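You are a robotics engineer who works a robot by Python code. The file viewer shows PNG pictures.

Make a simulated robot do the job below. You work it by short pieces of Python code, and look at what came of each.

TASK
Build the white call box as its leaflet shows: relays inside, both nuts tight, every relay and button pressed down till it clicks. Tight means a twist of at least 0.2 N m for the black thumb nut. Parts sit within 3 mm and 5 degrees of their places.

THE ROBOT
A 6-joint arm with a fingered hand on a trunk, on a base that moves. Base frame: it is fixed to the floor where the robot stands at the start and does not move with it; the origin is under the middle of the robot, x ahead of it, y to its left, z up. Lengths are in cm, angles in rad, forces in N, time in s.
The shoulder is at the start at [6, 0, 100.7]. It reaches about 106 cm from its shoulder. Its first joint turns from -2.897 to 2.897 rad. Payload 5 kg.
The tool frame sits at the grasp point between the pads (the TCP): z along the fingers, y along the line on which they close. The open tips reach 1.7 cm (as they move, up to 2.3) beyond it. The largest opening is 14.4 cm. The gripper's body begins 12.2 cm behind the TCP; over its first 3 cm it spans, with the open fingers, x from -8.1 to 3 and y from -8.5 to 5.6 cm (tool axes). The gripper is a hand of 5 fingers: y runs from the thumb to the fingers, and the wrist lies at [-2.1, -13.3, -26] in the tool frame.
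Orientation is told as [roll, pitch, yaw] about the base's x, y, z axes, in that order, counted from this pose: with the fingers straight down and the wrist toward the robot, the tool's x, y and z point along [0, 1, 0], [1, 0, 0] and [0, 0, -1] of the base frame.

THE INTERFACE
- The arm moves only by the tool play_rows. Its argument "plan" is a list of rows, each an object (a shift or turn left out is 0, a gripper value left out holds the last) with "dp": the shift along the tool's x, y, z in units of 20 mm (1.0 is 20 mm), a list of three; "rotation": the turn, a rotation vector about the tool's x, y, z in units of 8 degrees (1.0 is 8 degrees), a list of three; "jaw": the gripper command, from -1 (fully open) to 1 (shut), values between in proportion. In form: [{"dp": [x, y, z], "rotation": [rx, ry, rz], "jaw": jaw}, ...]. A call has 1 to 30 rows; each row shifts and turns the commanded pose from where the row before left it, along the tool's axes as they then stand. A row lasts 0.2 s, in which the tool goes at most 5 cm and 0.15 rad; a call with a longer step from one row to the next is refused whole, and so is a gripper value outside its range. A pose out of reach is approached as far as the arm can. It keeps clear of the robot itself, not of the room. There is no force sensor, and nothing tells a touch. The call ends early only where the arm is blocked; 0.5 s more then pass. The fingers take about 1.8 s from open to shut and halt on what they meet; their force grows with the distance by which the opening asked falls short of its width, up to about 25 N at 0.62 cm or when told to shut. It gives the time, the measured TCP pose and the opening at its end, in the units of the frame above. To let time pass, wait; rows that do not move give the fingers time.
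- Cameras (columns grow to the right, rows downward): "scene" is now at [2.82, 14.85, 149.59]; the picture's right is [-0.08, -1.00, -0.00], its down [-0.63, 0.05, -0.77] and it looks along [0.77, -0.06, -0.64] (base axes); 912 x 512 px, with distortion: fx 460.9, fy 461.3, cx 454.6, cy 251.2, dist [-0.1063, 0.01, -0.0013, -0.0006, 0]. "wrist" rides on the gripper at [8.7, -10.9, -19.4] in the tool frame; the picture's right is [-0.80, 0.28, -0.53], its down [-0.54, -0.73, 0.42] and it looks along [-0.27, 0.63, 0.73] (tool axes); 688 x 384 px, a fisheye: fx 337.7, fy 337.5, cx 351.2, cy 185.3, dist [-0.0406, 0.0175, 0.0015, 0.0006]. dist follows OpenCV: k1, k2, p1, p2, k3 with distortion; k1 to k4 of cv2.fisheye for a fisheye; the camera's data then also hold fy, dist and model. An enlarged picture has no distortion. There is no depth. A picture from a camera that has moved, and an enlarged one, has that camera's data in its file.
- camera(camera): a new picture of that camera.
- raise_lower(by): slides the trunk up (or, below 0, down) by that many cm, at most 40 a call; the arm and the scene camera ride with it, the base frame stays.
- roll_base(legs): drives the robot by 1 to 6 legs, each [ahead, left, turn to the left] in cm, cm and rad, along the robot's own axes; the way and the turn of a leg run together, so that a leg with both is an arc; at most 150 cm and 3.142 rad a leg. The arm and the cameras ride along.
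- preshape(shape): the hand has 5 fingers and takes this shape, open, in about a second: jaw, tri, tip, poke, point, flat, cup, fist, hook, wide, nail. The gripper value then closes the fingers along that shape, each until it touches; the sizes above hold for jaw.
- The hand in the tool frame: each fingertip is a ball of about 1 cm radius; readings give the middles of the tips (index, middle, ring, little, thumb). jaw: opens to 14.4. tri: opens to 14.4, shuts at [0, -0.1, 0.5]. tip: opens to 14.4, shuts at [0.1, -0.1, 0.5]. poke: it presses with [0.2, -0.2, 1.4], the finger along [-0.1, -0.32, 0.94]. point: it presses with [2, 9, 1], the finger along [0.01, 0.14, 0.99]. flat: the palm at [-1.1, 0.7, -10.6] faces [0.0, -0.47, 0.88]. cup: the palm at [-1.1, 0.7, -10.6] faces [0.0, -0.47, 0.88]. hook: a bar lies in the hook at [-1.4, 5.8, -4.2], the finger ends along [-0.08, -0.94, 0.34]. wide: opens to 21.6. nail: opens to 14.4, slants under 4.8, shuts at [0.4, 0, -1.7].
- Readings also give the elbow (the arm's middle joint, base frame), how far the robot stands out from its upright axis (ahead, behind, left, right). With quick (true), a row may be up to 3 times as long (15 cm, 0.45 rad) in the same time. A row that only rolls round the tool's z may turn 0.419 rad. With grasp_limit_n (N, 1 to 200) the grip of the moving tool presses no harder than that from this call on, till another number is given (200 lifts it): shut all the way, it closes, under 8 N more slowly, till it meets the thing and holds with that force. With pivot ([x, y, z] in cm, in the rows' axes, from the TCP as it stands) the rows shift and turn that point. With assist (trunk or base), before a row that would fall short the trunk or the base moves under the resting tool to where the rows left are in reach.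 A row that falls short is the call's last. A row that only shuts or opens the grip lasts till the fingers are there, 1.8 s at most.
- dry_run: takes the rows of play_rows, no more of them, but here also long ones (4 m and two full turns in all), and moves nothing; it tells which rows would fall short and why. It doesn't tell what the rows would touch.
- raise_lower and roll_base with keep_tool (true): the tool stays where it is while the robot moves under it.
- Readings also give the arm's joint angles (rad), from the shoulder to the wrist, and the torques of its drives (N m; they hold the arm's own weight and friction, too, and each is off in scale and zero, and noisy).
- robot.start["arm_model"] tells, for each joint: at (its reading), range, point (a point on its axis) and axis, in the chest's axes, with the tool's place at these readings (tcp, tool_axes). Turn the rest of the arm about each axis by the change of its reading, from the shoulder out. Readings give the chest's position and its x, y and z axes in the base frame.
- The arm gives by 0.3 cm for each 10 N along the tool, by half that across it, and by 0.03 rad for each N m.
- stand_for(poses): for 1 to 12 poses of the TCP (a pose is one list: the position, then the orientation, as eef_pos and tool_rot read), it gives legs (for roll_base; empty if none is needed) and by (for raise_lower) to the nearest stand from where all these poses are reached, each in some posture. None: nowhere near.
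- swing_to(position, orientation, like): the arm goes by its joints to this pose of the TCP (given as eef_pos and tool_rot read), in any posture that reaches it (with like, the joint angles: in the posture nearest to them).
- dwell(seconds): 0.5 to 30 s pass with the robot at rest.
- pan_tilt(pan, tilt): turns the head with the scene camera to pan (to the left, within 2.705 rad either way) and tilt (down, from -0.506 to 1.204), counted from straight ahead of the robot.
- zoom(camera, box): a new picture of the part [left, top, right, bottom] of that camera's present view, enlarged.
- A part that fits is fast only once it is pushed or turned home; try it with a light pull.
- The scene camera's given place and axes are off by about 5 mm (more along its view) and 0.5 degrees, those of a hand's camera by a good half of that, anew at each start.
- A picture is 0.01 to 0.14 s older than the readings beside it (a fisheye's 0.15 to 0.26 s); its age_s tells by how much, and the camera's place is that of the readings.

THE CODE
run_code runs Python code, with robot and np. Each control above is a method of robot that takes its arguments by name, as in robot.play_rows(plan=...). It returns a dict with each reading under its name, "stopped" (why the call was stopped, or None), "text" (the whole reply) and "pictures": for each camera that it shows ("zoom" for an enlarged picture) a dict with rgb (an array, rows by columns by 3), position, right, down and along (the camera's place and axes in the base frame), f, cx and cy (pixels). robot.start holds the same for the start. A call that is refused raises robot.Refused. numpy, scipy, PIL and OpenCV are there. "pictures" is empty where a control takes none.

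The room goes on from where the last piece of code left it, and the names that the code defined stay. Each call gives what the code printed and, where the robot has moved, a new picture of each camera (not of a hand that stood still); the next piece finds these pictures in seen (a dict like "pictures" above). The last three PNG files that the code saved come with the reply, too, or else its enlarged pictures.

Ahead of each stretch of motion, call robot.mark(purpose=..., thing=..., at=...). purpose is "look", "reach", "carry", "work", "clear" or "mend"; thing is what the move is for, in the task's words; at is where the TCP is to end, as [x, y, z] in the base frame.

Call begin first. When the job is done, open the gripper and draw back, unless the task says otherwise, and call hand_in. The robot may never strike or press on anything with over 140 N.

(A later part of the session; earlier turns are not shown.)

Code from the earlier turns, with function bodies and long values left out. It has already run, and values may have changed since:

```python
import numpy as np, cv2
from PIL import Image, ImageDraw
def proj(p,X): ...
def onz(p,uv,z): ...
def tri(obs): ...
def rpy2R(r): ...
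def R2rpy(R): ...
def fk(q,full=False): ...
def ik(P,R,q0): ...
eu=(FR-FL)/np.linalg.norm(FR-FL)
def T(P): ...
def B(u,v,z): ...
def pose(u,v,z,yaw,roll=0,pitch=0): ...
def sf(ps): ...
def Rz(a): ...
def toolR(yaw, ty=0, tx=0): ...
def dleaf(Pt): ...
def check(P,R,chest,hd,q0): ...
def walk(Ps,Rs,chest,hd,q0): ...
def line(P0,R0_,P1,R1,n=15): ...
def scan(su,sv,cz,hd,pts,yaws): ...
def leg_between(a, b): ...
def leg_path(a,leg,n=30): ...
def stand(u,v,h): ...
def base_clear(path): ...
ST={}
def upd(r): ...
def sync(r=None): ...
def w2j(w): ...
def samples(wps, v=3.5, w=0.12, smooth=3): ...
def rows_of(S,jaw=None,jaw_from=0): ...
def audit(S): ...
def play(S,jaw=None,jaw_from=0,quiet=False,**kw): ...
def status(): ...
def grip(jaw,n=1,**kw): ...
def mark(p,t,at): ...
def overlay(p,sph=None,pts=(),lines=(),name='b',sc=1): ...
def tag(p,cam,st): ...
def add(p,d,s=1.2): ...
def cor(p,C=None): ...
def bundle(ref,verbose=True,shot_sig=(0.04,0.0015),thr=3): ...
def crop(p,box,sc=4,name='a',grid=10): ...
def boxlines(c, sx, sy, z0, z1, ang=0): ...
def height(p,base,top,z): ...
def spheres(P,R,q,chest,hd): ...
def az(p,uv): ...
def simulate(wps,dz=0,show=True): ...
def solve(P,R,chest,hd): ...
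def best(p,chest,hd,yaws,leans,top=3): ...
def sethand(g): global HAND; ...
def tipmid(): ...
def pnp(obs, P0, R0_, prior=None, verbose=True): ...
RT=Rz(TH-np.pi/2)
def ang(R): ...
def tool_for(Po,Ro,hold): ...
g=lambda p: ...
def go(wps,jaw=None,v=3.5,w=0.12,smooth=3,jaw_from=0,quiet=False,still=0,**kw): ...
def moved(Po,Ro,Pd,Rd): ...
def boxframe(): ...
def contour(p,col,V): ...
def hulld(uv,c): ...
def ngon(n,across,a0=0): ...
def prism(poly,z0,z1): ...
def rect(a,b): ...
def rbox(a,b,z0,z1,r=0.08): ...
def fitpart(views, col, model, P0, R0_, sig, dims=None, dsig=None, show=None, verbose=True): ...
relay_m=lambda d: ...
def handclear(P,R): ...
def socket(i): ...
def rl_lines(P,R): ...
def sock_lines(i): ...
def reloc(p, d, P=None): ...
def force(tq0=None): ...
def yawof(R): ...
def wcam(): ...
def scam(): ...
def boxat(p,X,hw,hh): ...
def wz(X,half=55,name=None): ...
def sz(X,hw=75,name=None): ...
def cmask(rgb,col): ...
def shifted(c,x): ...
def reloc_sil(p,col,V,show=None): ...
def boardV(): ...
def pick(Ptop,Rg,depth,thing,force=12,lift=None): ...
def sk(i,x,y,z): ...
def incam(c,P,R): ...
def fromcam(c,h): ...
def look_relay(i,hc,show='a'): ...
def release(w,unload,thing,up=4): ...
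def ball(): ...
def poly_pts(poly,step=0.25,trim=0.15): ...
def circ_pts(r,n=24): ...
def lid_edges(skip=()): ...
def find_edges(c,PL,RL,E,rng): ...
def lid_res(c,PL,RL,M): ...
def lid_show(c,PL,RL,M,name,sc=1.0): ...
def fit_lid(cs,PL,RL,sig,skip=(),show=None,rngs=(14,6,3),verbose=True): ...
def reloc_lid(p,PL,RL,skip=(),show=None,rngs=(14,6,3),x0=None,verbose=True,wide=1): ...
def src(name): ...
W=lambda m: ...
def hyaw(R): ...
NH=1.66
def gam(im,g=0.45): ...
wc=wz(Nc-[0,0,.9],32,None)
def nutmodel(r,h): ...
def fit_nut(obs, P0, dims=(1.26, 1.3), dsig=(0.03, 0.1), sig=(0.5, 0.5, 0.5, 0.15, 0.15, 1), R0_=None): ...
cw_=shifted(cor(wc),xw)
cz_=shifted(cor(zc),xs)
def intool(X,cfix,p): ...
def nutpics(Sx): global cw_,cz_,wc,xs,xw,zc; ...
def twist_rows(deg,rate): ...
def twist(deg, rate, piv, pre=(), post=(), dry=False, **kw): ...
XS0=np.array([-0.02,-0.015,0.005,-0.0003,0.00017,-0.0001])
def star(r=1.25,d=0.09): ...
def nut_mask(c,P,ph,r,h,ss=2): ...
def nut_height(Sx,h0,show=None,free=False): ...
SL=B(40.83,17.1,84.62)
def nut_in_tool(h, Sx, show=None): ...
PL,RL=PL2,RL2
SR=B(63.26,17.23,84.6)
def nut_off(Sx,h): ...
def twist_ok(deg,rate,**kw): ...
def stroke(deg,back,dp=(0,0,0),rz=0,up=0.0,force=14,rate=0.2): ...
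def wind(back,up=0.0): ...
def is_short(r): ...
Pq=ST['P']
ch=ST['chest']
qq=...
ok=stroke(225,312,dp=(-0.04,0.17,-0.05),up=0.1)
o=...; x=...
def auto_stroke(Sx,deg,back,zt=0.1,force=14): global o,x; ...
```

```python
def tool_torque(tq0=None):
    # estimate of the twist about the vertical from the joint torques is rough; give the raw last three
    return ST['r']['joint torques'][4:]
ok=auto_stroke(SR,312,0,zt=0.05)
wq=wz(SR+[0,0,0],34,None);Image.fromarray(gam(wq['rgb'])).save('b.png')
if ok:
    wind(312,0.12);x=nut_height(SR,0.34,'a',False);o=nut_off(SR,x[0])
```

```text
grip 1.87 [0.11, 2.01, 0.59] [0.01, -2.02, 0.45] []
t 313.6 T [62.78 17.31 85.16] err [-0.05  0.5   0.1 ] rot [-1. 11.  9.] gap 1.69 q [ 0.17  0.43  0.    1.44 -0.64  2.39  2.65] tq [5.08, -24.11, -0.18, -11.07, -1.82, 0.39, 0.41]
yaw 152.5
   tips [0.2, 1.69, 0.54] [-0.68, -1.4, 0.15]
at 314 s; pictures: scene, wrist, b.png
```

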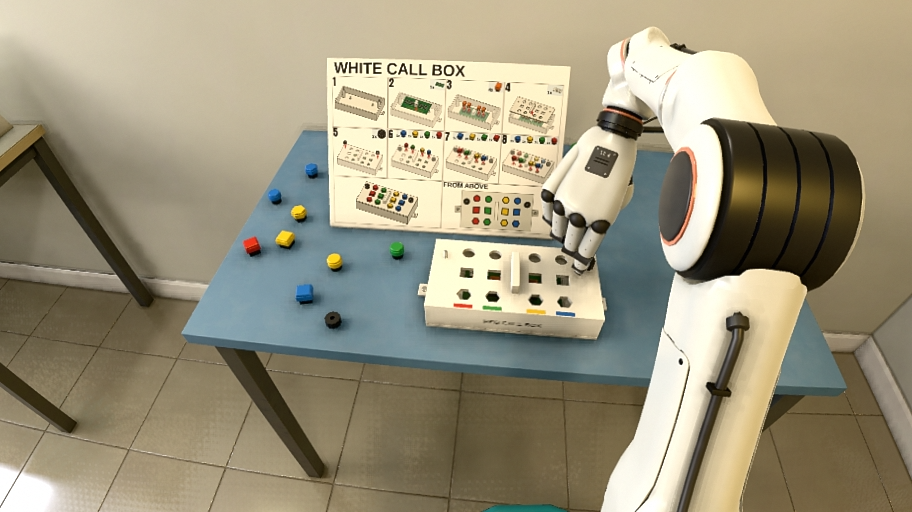

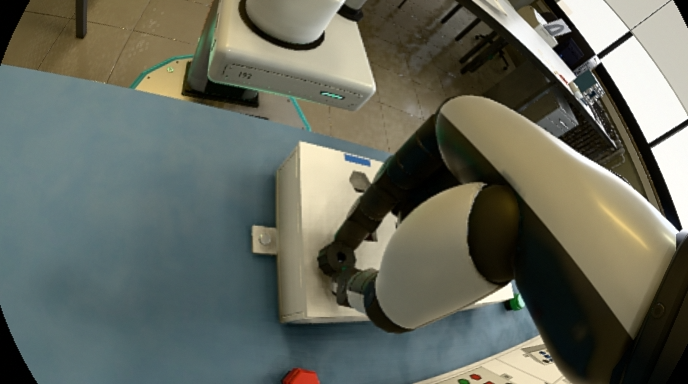

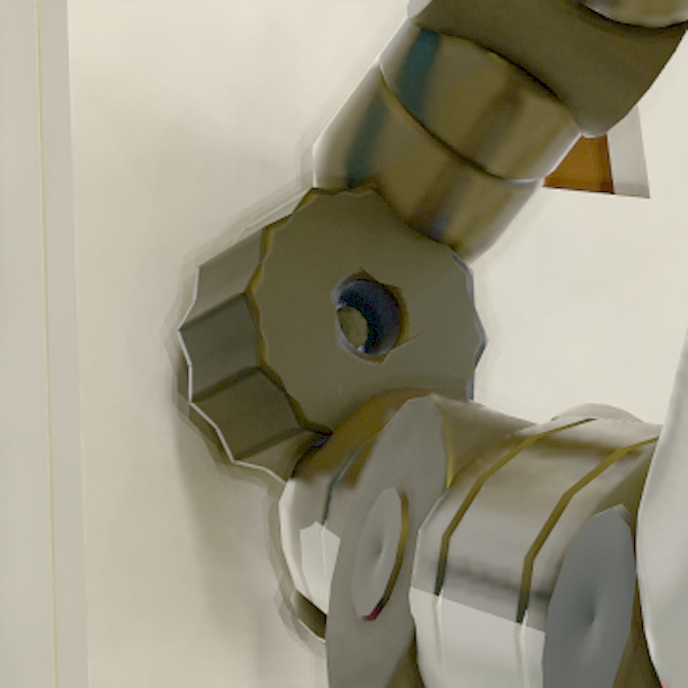

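```python
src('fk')
def wrench(dtq,X,q=None):
    q=ST['q'] if q is None else q
    _,_,pts,axs=fk(q,True);Wp=pts@Rz(ST['hd']).T+ST['chest'];Ax=axs@Rz(ST['hd']).T
    J=np.array([np.r_[np.cross(a,(X-p)/100),a] for p,a in zip(Wp,Ax)]);idx=[0,1,3,4,5,6]
    Ji=np.linalg.inv(J[idx]);w=Ji@np.array(dtq)[idx]
    return w,Ji,J
base=np.array([[0.66,-24.47,-0.18,-12.21,0.92,1.35,-0.19],[1.7,-24.56,-0.33,-11.47,0.17,1.42,-0.01],[0.03,-24.92,-0.25,-12.65,1.06,2.41,-0.03]])
for b in base:
    w,Ji,J=wrench(np.array(ST['r']['joint torques'])-b,SR);print('F',RT.T@w[:3],'M',RT.T@w[3:])
print(Ji[5]);print(J)
o=nut_off(SR,0.36)
```

```text
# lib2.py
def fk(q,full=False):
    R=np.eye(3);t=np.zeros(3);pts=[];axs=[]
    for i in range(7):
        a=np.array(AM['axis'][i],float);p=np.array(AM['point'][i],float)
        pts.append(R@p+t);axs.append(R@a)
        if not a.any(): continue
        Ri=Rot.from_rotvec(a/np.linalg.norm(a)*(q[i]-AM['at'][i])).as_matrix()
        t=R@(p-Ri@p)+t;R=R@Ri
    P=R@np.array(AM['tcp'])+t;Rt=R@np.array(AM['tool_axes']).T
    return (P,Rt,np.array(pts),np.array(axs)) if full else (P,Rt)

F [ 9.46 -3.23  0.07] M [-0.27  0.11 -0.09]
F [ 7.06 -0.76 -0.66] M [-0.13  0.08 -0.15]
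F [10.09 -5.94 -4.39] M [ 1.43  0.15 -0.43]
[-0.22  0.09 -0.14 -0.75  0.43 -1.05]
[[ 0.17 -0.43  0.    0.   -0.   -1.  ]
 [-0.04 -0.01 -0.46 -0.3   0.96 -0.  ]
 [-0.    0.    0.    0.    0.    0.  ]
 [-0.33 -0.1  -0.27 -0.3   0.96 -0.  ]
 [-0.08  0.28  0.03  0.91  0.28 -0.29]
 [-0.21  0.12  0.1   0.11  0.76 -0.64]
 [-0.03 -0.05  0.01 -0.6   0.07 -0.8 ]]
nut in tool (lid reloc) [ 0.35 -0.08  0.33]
at 314 s; pictures: 561_zoom.png
```

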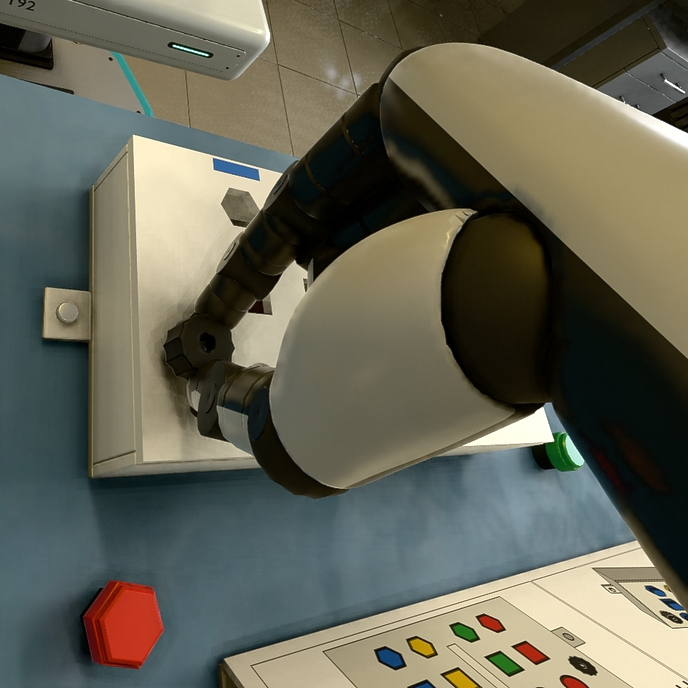

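```python
mark('work','black thumb nut',ST['P'])
ok=twist_ok(-312,0.3,pre=[dict(jaw=w2j(4.0)),dict(dp=[0,0,-0.45]),dict(dp=[0,0,-0.45])],post=[dict(dp=[0,0,0])])
r=robot.preshape(shape='tri');upd(r);print(r['fingertips'])
x=nut_height(SR,0.35,'a',True);o=nut_off(SR,x[0])
zl=sz(PL,100,None);PL2,RL2,_=fit_lid([shifted(cor(zl),XS0)],PL,RL,[.5,.5,.3,.01,.01,.02])
```

```text
t 320.3 T [63.43 17.28 86.87] err [ 0.2  -0.04  0.01] rot [-1. -8.  1.] gap 3.82 q [ 0.34  0.24  0.    1.66 -0.06  1.92 -2.78] tq [-0.03, -20.57, -0.26, -12.5, 1.85, 2.16, -0.03]
yaw 104.0
[[1.1, 8.12, 0.52], [-1.41, 7.51, 0.58], [-3.58, -1.03, -7.91], [-5.08, -1.17, -8.89], [0.03, -8.11, 0.39]]
nut top over stud tip 0.372 phase 23.3 du -0.003 cost 4946
nut in tool (lid reloc) [-0.14  0.08  1.91]
lid [52.03 14.09 83.21] [0.03 0.1  0.35] [(326, 384, 0.19)]
at 324 s; pictures: scene, wrist, a.png
```

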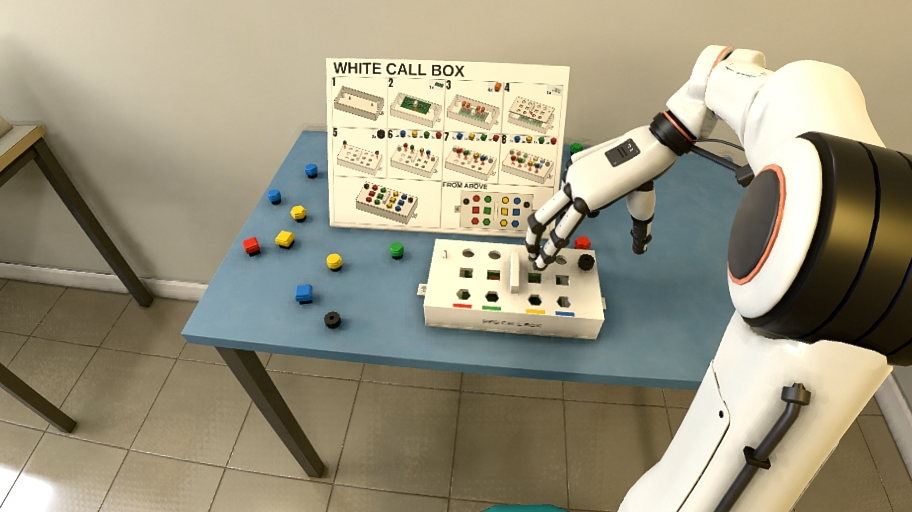

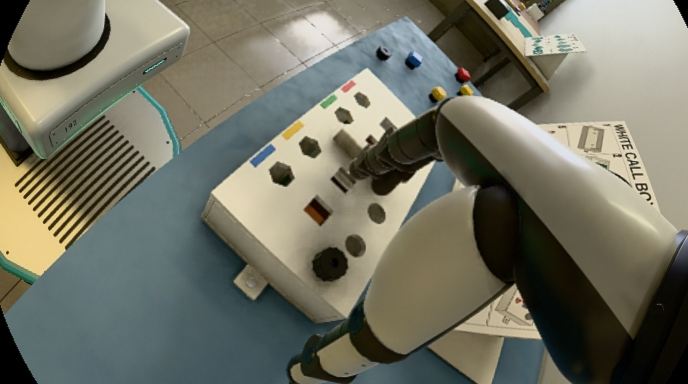

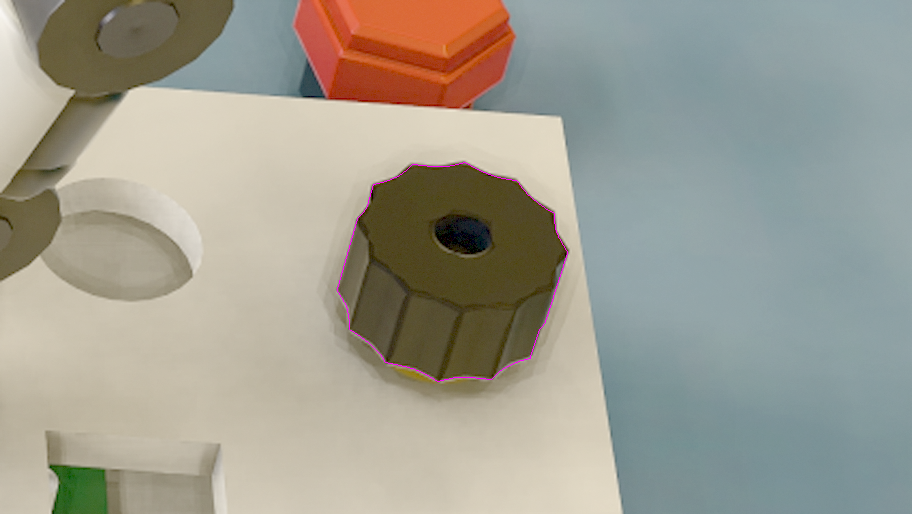

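```python
sync()
Pg=ST['cP']+ST['cR']@np.array([o[0]+0.1,o[1]-0.2,o[2]-0.12])
mark('reach','black thumb nut',Pg)
grip(w2j(4.0))
go([(Pg,None,0.7)],still=2)
o=nut_off(SR,x[0]);print(ST['r']['fingertips']);tqa=np.array(ST['r']['joint torques'])
wq=wz(SR+[0,0,0],45,None);Image.fromarray(gam(wq['rgb'])).save('b.png');zq=sz(SR,22,None);Image.fromarray(gam(zq['rgb'])).save('a.png')
```

```text
grip gap 4.09 tips [1.27, 3.04, 0.42] [-0.03, -3.1, 0.45] None
t 328.7 T [63.45 17.25 85.14] err [-0.11  0.04  0.01] rot [ 1.  1. -2.] gap 4.17 q [ 0.35  0.26  0.    1.68 -0.04  1.87 -2.78] tq [0.46, -19.95, -0.26, -11.43, 1.57, 1.89, -0.11]
nut in tool (lid reloc) [0.   0.13 0.24]
[[1.17, 2.94, 0.57], [-1.3, 3.07, 0.48], [-3.49, -0.96, -7.91], [-5.08, -1.17, -8.89], [-0.03, -3.1, 0.45]]
at 329 s; pictures: scene, wrist, b.png, a.png
```

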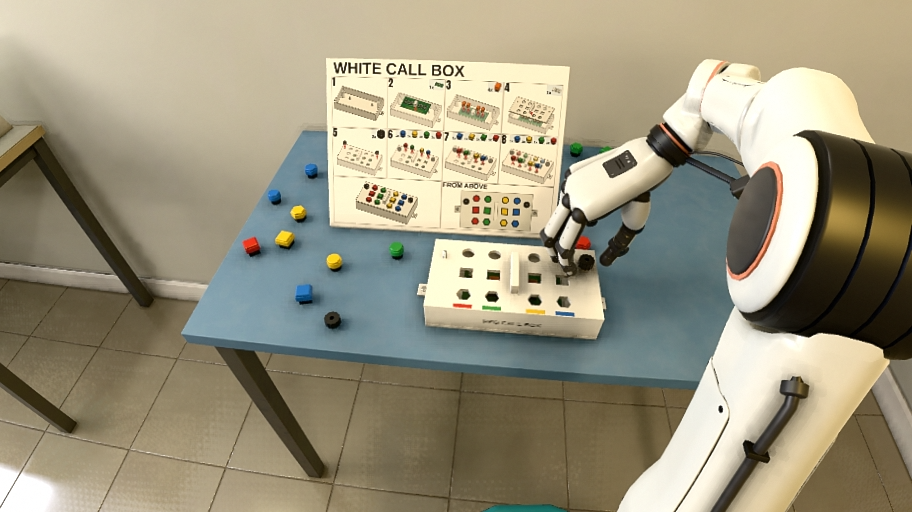

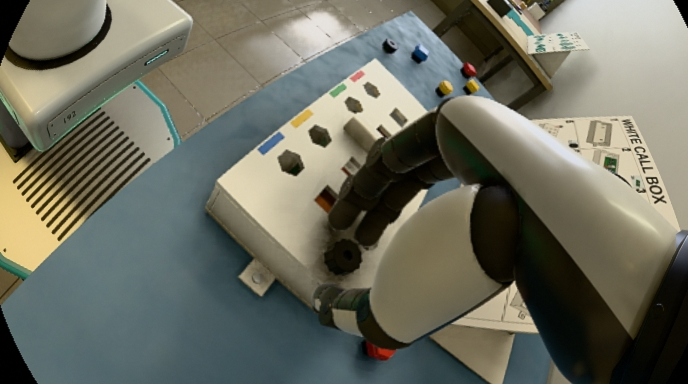

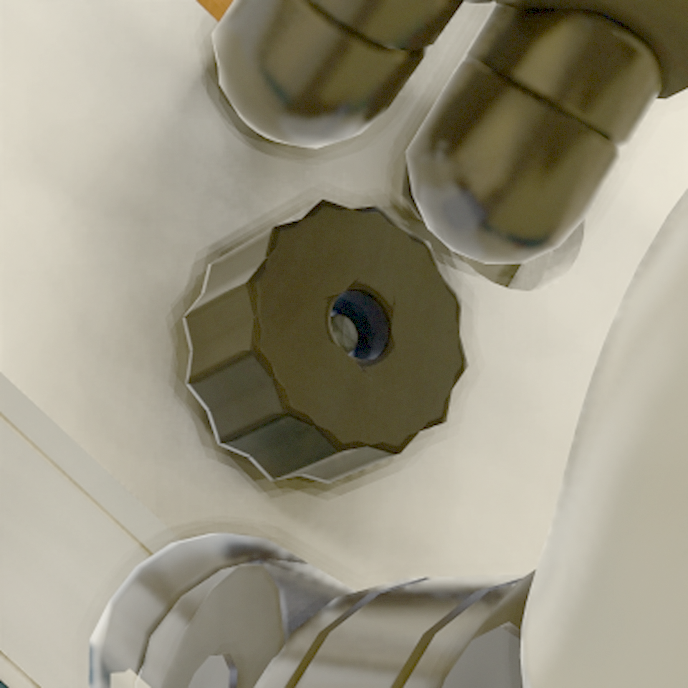

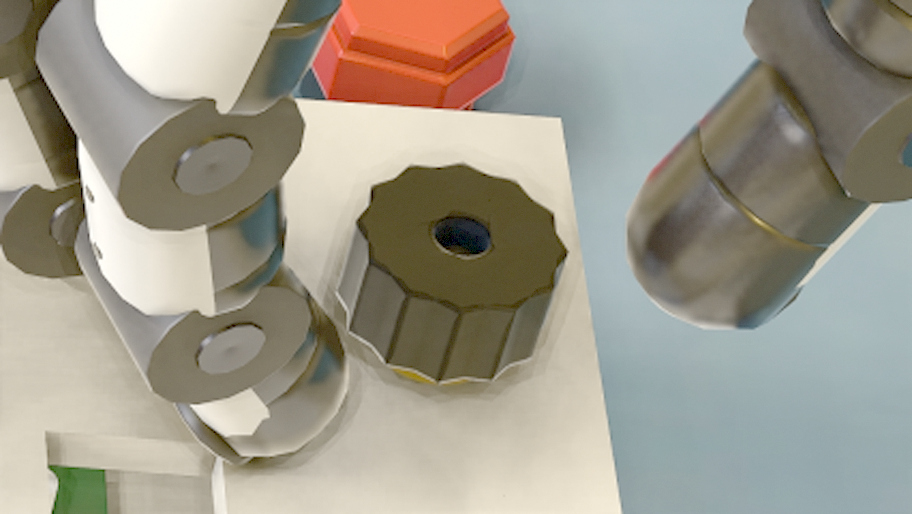

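```python
mark('work','black thumb nut',ST['P'])
PIV=[0,0.13,0]
r=grip(1.0,n=2,grasp_limit_n=25);tqb=np.array(r['joint torques']);print(r['fingertips'],tqb)
wq=wz(SR+[0,0,0],45,None);Image.fromarray(gam(wq['rgb'])).save('c.png')
twist_ok(30,0.1,post=[dict(dp=[0,0,0])]);print(ST['r']['fingertips'])
w,Ji,J=wrench(np.array(ST['r']['joint torques'])-tqb,SR);print('F',RT.T@w[:3],'M',RT.T@w[3:])
wq=wz(SR+[0,0,0],45,None);Image.fromarray(gam(wq['rgb'])).save('b.png')
x2=nut_height(SR,0.37,'a',False)
```

```text
grip gap 1.4 tips [1.24, 1.49, 0.58] [0.07, -1.8, 0.39] None
[[1.24, 1.49, 0.58], [-1.28, 1.73, 0.47], [-3.52, -0.92, -8.78], [-5.11, -1.02, -9.75], [0.07, -1.8, 0.39]] [  1.01 -20.42  -0.15 -11.77   1.29   1.3   -0.2 ]
t 332.9 T [63.45 17.05 85.02] err [-0.23 -0.01 -0.11] rot [ 1.  6. 12.] gap 1.25 q [ 0.41  0.09  0.    1.9   0.25  1.51 -2.3 ] tq [0.16, -17.63, -0.25, -13.99, 2.83, 0.39, -0.12]
yaw 74.7
[[1.39, 1.21, 0.49], [-1.2, 1.78, 0.45], [-3.53, -0.56, -9.23], [-5.37, -0.76, -10.01], [-0.58, -1.83, 0.25]]
F [-0.64 14.59 -3.32] M [-1.79  0.75  0.56]
nut top over stud tip 0.370 phase 23.3 du -0.013 cost 4262
at 333 s; pictures: scene, wrist, c.png, b.png, a.png
```

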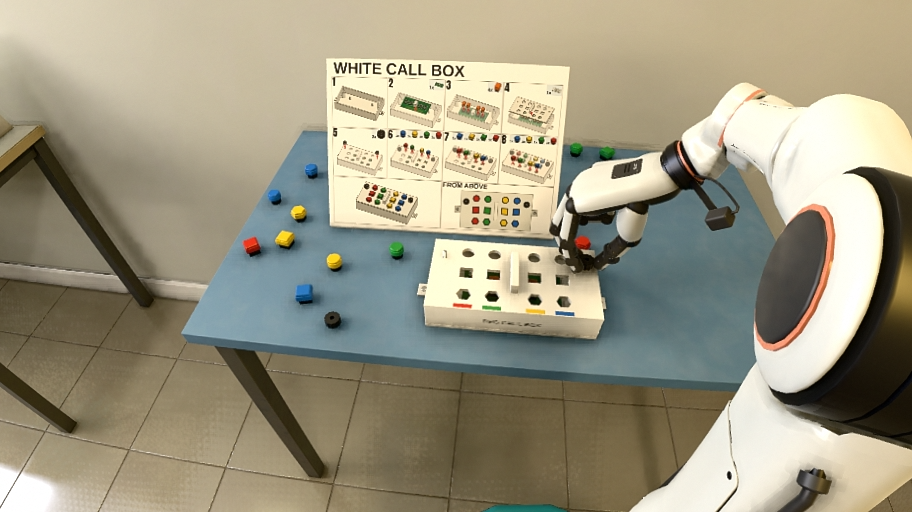

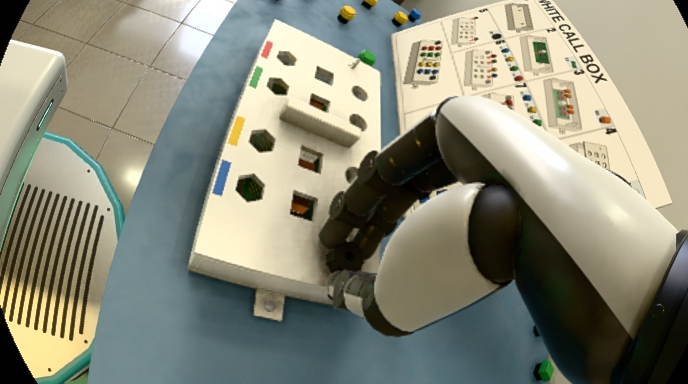

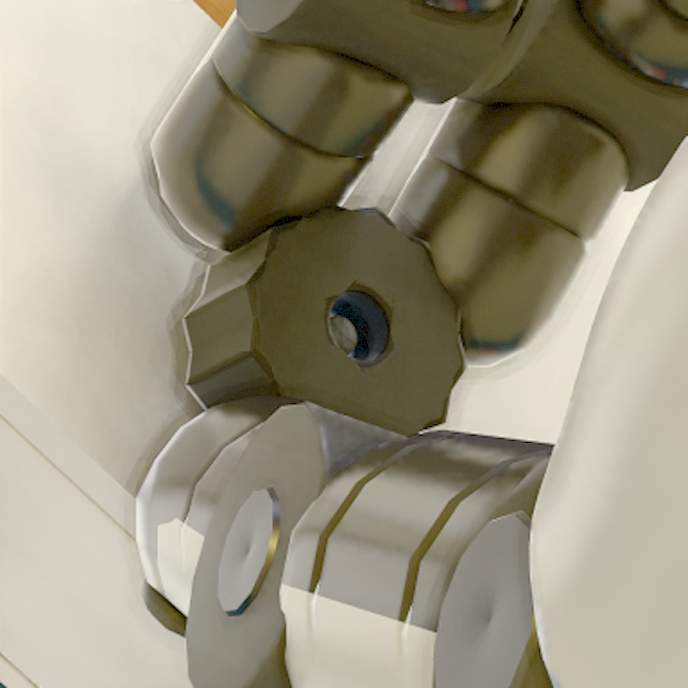

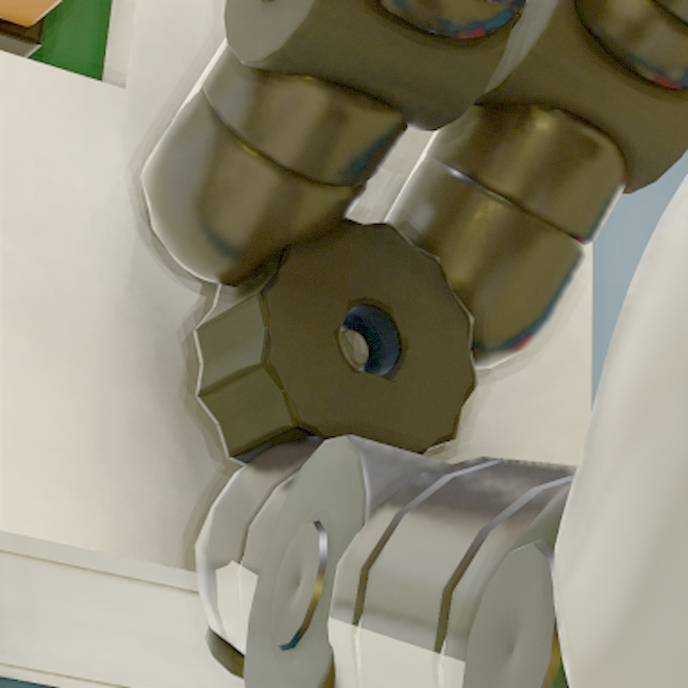

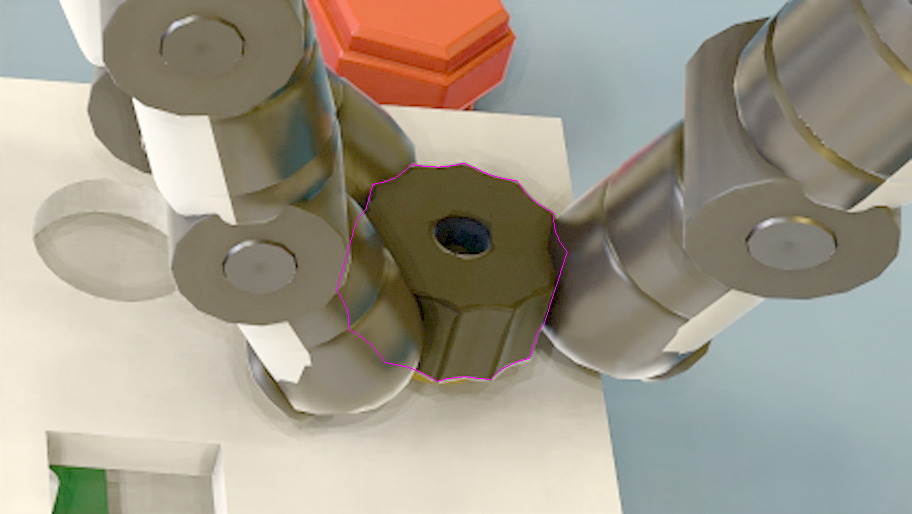

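```python
twist_ok(16,0.1,post=[dict(dp=[0,0,0])]);print(ST['r']['fingertips']);tqc=np.array(ST['r']['joint torques']);qc=ST['q'].copy()
wq=wz(SR+[0,0,0],45,None);Image.fromarray(gam(wq['rgb'])).save('b.png')
x2=nut_height(SR,0.37,None,False)
mark('clear','black thumb nut',ST['P']+[0,0,4])
r=grip(w2j(4.2),n=2);print(r['fingertips'],r['joint torques']);status()
w,Ji,J=wrench(tqc-np.array(r['joint torques']),SR);print('F',RT.T@w[:3],'Ftool',ST['R'].T@w[:3],'M',RT.T@w[3:])
x2=nut_height(SR,0.37,'a',False)
```

```text
t 334.2 T [63.3  16.72 85.01] err [-0.55 -0.   -0.12] rot [-5.  5. 27.] gap 1.36 q [ 0.4  -0.02  0.    2.01  0.36  1.29 -2.03] tq [2.57, -16.78, -0.28, -17.63, 3.38, -1.68, 0.12]
yaw 59.5
[[1.26, 1.04, 0.38], [-1.3, 1.88, 0.61], [-3.53, -0.56, -9.23], [-5.37, -0.76, -10.01], [-0.37, -1.86, 0.43]]
nut top over stud tip 0.377 phase 22.3 du -0.007 cost 4915
grip gap 4.32 tips [1.25, 3.18, 0.56] [0.04, -3.22, 0.4] None
[[1.25, 3.18, 0.56], [-1.25, 3.15, 0.49], [-3.58, -1.04, -7.83], [-5.16, -1.09, -8.79], [0.04, -3.22, 0.4]] [0.2, -16.33, -0.3, -12.49, 1.93, 1.19, -0.04]
t 336.1 T [63.67 17.11 85.16] err [-0.06 -0.2   0.03] rot [ 1.  4. -0.] gap 4.32 q [ 0.41 -0.02  0.    2.01  0.37  1.28 -2.01] tq [0.2, -16.33, -0.3, -12.49, 1.93, 1.19, -0.04]
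F [ 3.2  12.84 -0.37] Ftool [-12.58   4.09   0.45] M [ 0.09  0.15 -0.9 ]
nut top over stud tip 0.374 phase 22.7 du -0.008 cost 1684
at 336 s; pictures: scene, wrist, b.png, a.png
```

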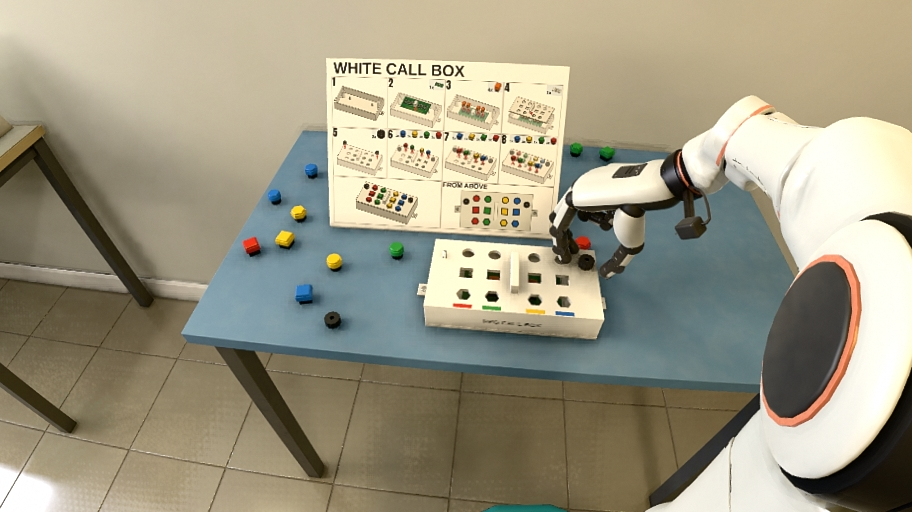

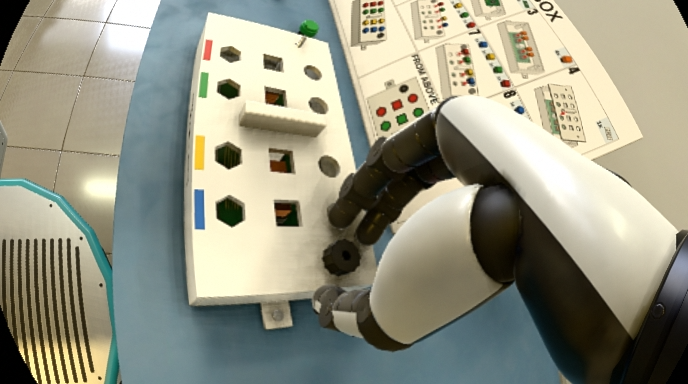

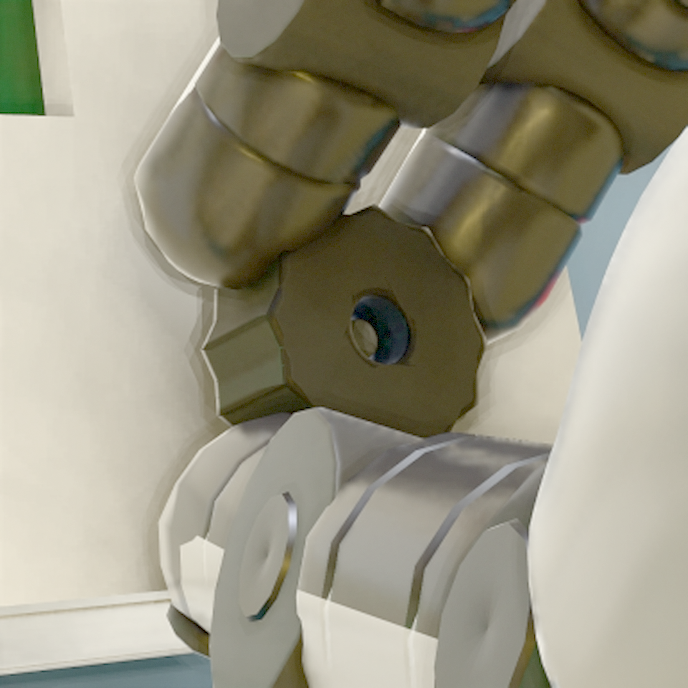

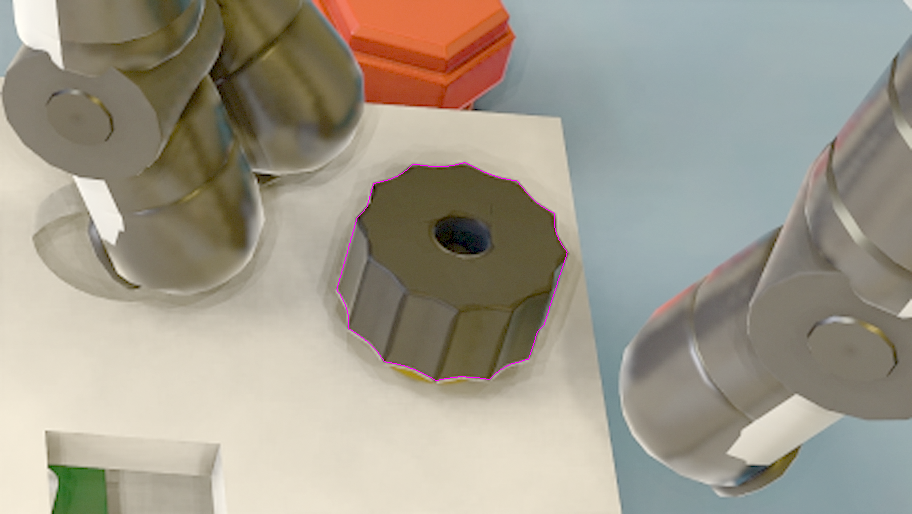

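```python
sync();sethand(4.2)
TM3=np.array([-0.08,0.15,0.0])
Rg=toolR(np.radians(105));N2=B(24.55,5.78,79.65)
Ph=N2+[0,0,3.0]-Rg@TM3
mark('reach','black thumb nut',Ph-[0,0,2.6])
P0=ST['cP']
S=samples([(P0+[0,0,3.2],None,1.6),(B(56,15.5,89.3),toolR(np.radians(70))),(B(33,8.5,88.5),Rg,4.0),(Ph+[0,0,1.8],Rg,3.0),(Ph,Rg,1.5)],v=4.0);print(audit(S))
play(S+[S[-1]]*2)
wa=wz(N2,45,None);za=sz(N2+[0,0,1],40,None)
overlay(cor(wa),pts=[N2],name='a');overlay(cor(za),pts=[N2],name='b');tqa=np.array(ST['r']['joint torques'])
```

```text
{'e': np.float64(0.0), 'm': np.float64(0.56), 'q5': np.float64(1.2), 'dq': np.float64(0.09), 'leaf': (np.float64(10.1), 'hand18'), 'wall': (np.float64(37.2), 'hand8'), 'q': array([-0.49,  0.15,  0.  ,  1.88,  0.41,  1.2 , -1.95]), 'n': 17}
t 340.8 T [24.57  5.62 82.48] err [-0.17  0.09 -0.17] rot [-2. -3.  4.] gap 4.38 q [-0.48  0.15  0.    1.88  0.41  1.2  -1.95] tq [0.51, -20.06, -0.09, -13.29, 2.15, 0.85, -0.09]
at 341 s; pictures: scene, wrist, a.png, b.png
```

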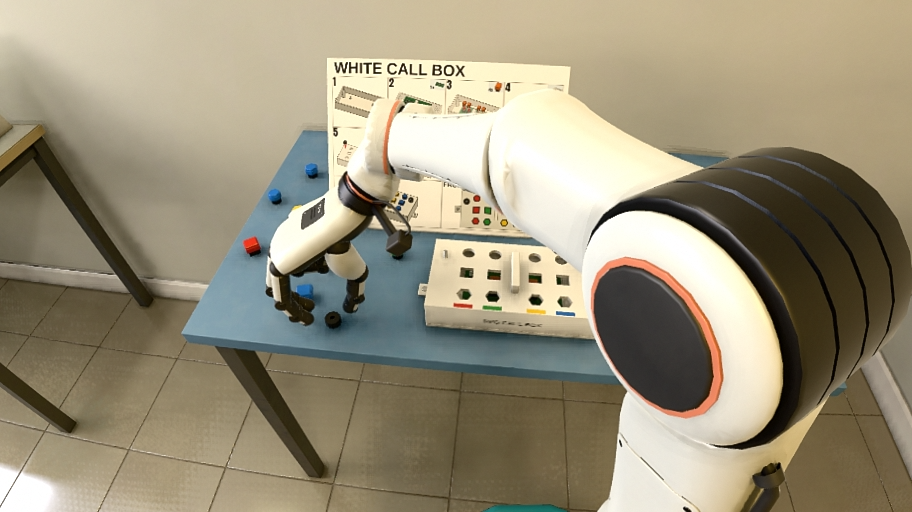

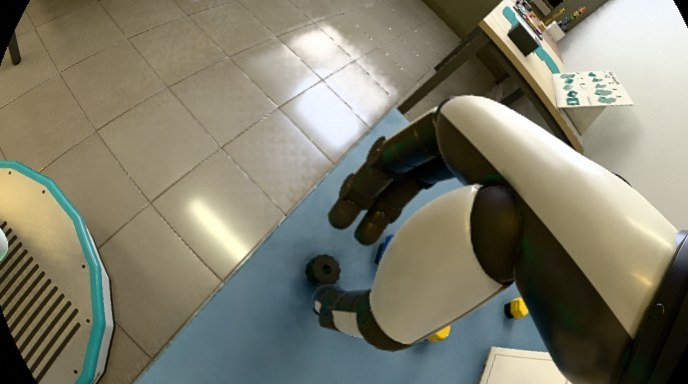

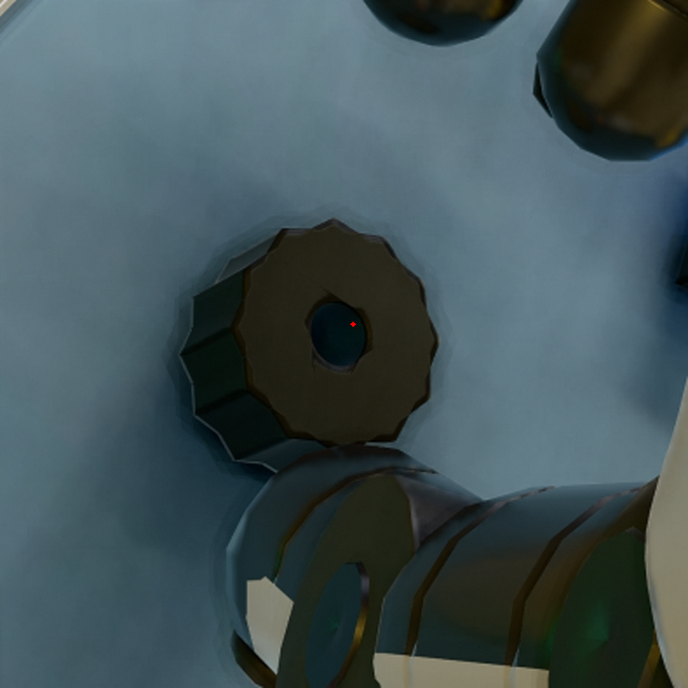

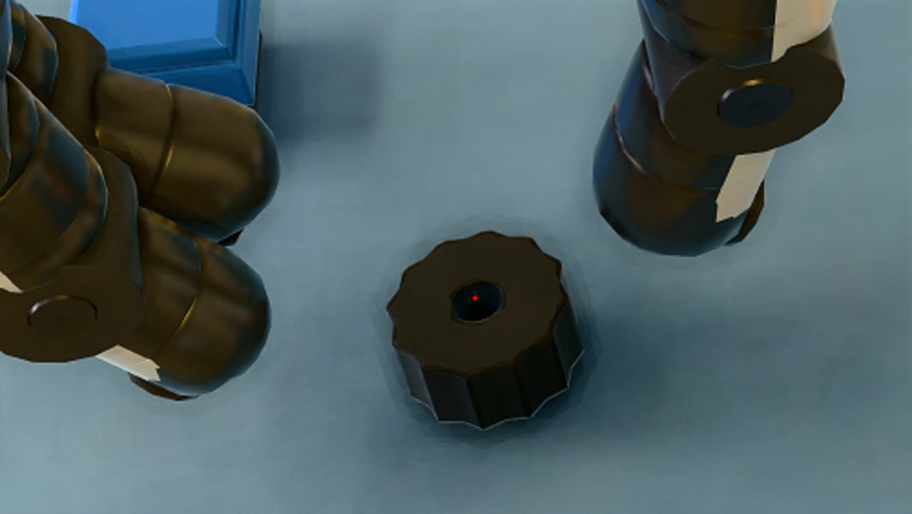

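```python
Nw=onz(cor(wa),(339,334),79.65);print(T(Nw));sync()
Pg=Nw*[1,1,0]+[0,0,80.0]-Rg@TM3
go([(Pg+[0,0,1.2],Rg,1.2),(Pg,Rg,0.8)],still=1)
grip(1.0,n=2,grasp_limit_n=14);status();print(ST['r']['fingertips'])
wb=wz(Nw,45,None);zb=sz(Nw+[0,0,.5],30,None);Image.fromarray(gam(wb['rgb'])).save('a.png');Image.fromarray(gam(zb['rgb'])).save('b.png')
Pq=SL+[0,0,1];ch=ST['chest'];qq=solve(Pq,toolR(np.radians(90)),ch,ST['hd'])
for yaw in list(range(140,100,-10))+list(range(100,-160,-40))+list(range(-160,-201,-10)):
    for k in range(3): c=check(Pq,toolR(np.radians(yaw)),ch,ST['hd'],qq);qq=c['q']
    print(yaw,c['m'],c['leaf'][0],qq)
```

```text
[24.75  5.72 79.65]
t 342.3 T [24.87  5.65 80.1 ] err [-0.05  0.03  0.1 ] rot [-2. -3.  4.] gap 4.38 q [-0.48  0.17  0.    1.92  0.45  1.15 -1.99] tq [0.58, -20.39, -0.24, -13.05, 2.0, 1.13, -0.07]
grip gap 1.44 tips [1.04, 1.4, 0.53] [0.0, -2.14, 0.34] None
t 344.6 T [24.87  5.65 80.12] err [-0.05  0.03  0.12] rot [-2. -3.  4.] gap 1.44 q [-0.48  0.17  0.    1.92  0.45  1.15 -1.99] tq [0.36, -19.97, -0.25, -12.85, 1.9, 0.98, -0.07]
[[1.04, 1.4, 0.53], [-1.17, 1.48, 0.58], [-3.43, -0.91, -8.85], [-5.12, -1.0, -9.71], [0.0, -2.14, 0.34]]
140 0.07 9.6 [-0.16  0.45  0.    1.4  -0.19  2.08 -2.93]
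130 0.25 9.9 [-0.14  0.4   0.    1.48 -0.06  1.94 -2.75]
120 0.43 10.3 [-0.12  0.34  0.    1.56  0.05  1.8  -2.57]
110 0.6 10.1 [-0.1   0.28  0.    1.64  0.15  1.66 -2.4 ]
100 0.77 9.8 [-0.09  0.22  0.    1.72  0.24  1.52 -2.23]
60 0.56 9.1 [-0.13 -0.03  0.    2.01  0.41  0.94 -1.45]
20 0.42 9.1 [-0.34 -0.16  0.    2.14 -0.25  0.6  -0.  ]
-20 0.52 9.0 [-0.56 -0.06  0.    2.04 -0.98  1.06  1.09]
-60 0.79 10.2 [-0.62  0.17  0.    1.77 -1.14  1.66  1.45]
-100 0.65 11.2 [-0.56  0.41  0.    1.45 -1.21  2.21  1.64]
-140 0.2 9.0 [-0.44  0.58  0.    1.2  -1.22  2.66  1.85]
-160 0.15 9.1 [-0.37  0.61  0.    1.16 -1.09  2.72  2.1 ]
-170 0.2 9.0 [-0.33  0.6   0.    1.16 -0.95  2.67  2.29]
-180 0.28 9.0 [-0.3   0.59  0.    1.18 -0.8   2.58  2.51]
-190 0.27 9.0 [-0.26  0.57  0.    1.22 -0.63  2.47  2.73]
-200 0.05 9.1 [-0.23  0.54  0.    1.27 -0.47  2.35  2.95]
at 345 s; pictures: scene, wrist, a.png, b.png
```

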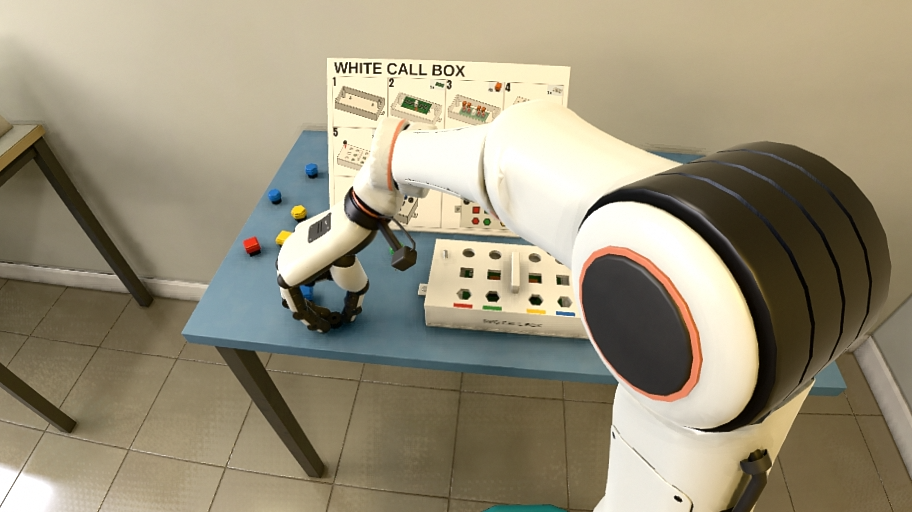

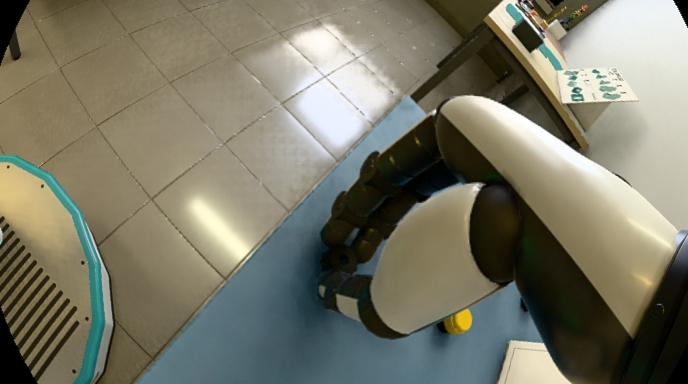

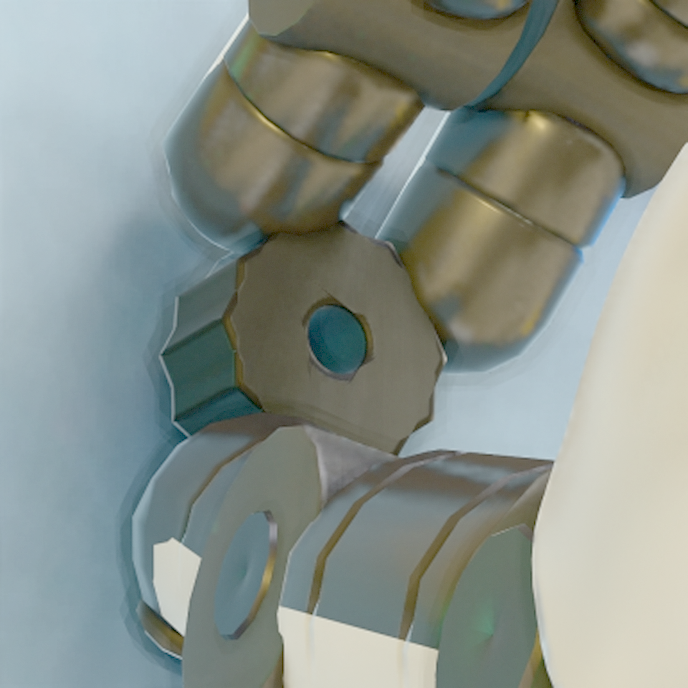

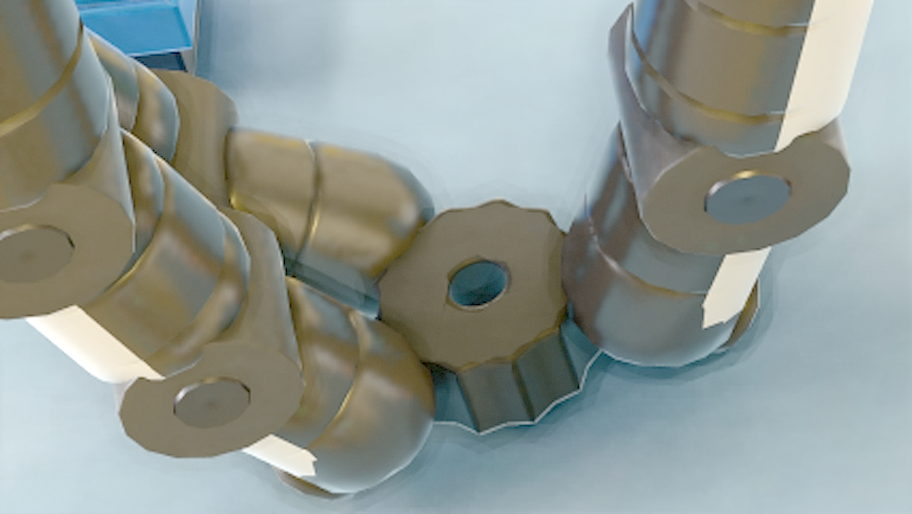

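```python
hn=np.array([-0.03,-0.05,0.35]);SL=B(40.85,17.1,84.62)
Pt=SL+[0,0,NH+0.8]-Rg@hn
mark('carry','black thumb nut',Pt-[0,0,1.7])
P0=ST['cP']
S=samples([(P0+[0,0,2.5],None,1.3),(B(28,9,86.8),None),(B(35,14,88.6),None),(Pt+[0,0,.9]-1.0*eu,None,3.0),(Pt,Rg,1.2)]);print(audit(S))
play(S+[S[-1]]*2);tq0=np.array(ST['r']['joint torques'])
nutpics(SL)
```

```text
{'e': np.float64(0.0), 'm': np.float64(0.65), 'q5': np.float64(1.15), 'dq': np.float64(0.08), 'leaf': (np.float64(10.9), 'hand21'), 'wall': (np.float64(35.4), 'wrist'), 'q': array([-0.1 ,  0.23,  0.  ,  1.65,  0.17,  1.63, -2.31]), 'n': 12}
t 347.9 T [40.83 17.09 87.44] err [ 0.04 -0.    0.01] rot [-3. -1.  0.] gap 1.44 q [-0.09  0.23  0.    1.66  0.17  1.63 -2.31] tq [0.49, -21.01, -0.18, -13.43, 2.18, 1.69, -0.07]
reloc_lid scene [-0.02  0.    0.  ] [-0.2  0.2  0.5] inl 354 / 407 med 0.17
reloc_lid wrist [ 0.02 -0.08  0.15] [-0.9  0.7  3.2] inl 233 / 274 med 0.21
at 348 s; pictures: scene, wrist, a.png, b.png
```

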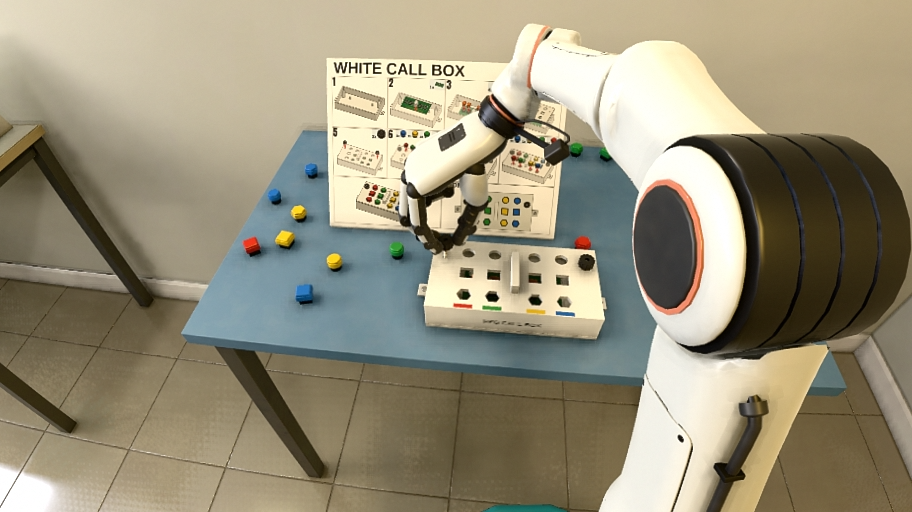

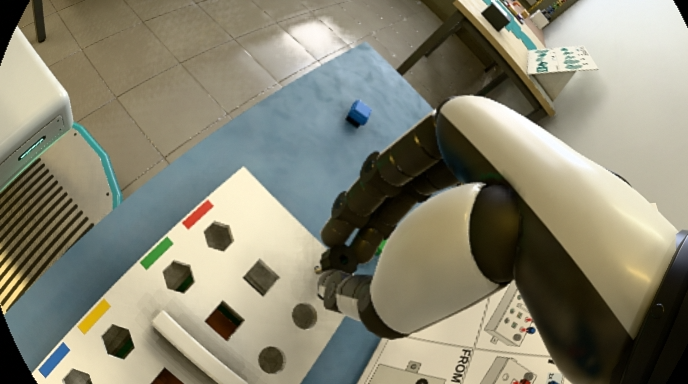

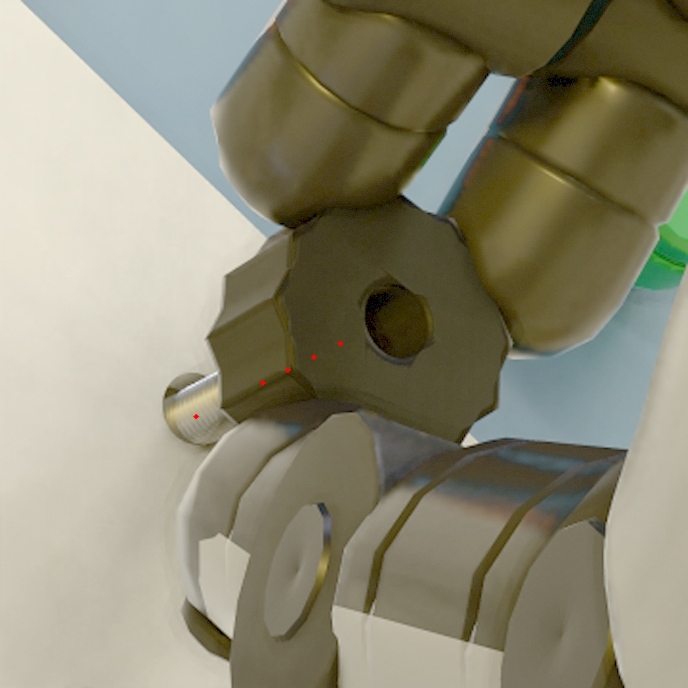

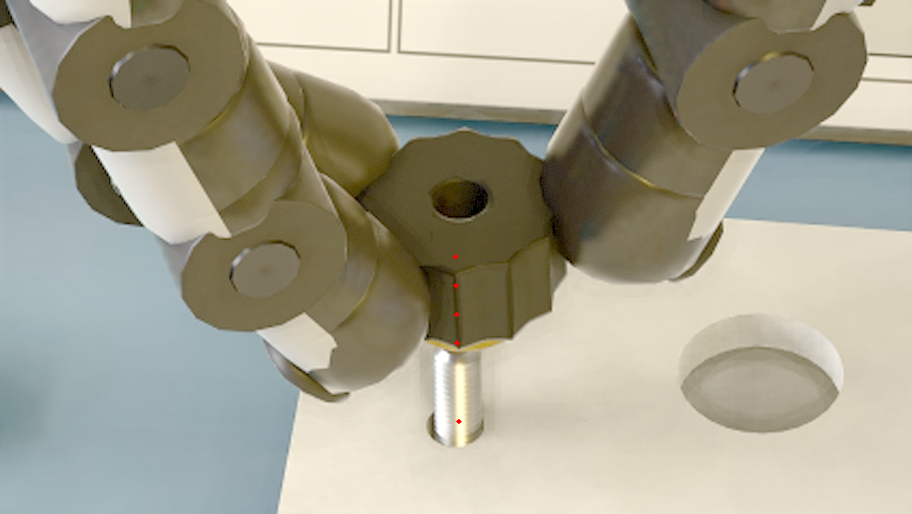

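```python
ow=(cw_,(398,321),[(401,196),(457,220),(512,345),(498,407),(295,232),(281,296),(290,373)],[(224,275),(207,338),(221,408)])
oz=(cz_,(460,200),[(464,129),(517,140),(413,139),(453,271),(508,263),(550,237)],[(457,346),(512,339),(551,310)])
Pn,Rnut=fit_nut([ow,oz],ST['P']+ST['R']@hn,dims=(1.235,1.27),dsig=(.01,.02))
hn=intool(Pn,cw_,wc)
print('bottom',T(Pn-NH*Rnut[:,2]),'stud',T(SL),'in tool',hn,'tool z',RT.T@ST['R'][:,2])
print('stud base',T(onz(cw_,(197,412),PL[2])),T(onz(cz_,(457,423),PL[2])))
```

```text
nut top [40.9  17.15 87.1 ] axis [-0.02  0.    1.  ] ang [-0.22 -1.1   3.88] dims [1.24 1.28] rms 2.73 sd [0.01 0.01 0.01] [0.5  0.43]
bottom [40.93 17.14 85.44] stud [40.85 17.1  84.62] in tool [-0.02 -0.22  0.27] tool z [ 0. -0. -1.]
stud base [40.8  17.09 83.21] [40.84 17.07 83.21]
at 348 s; pictures: none, as the robot has not moved
```

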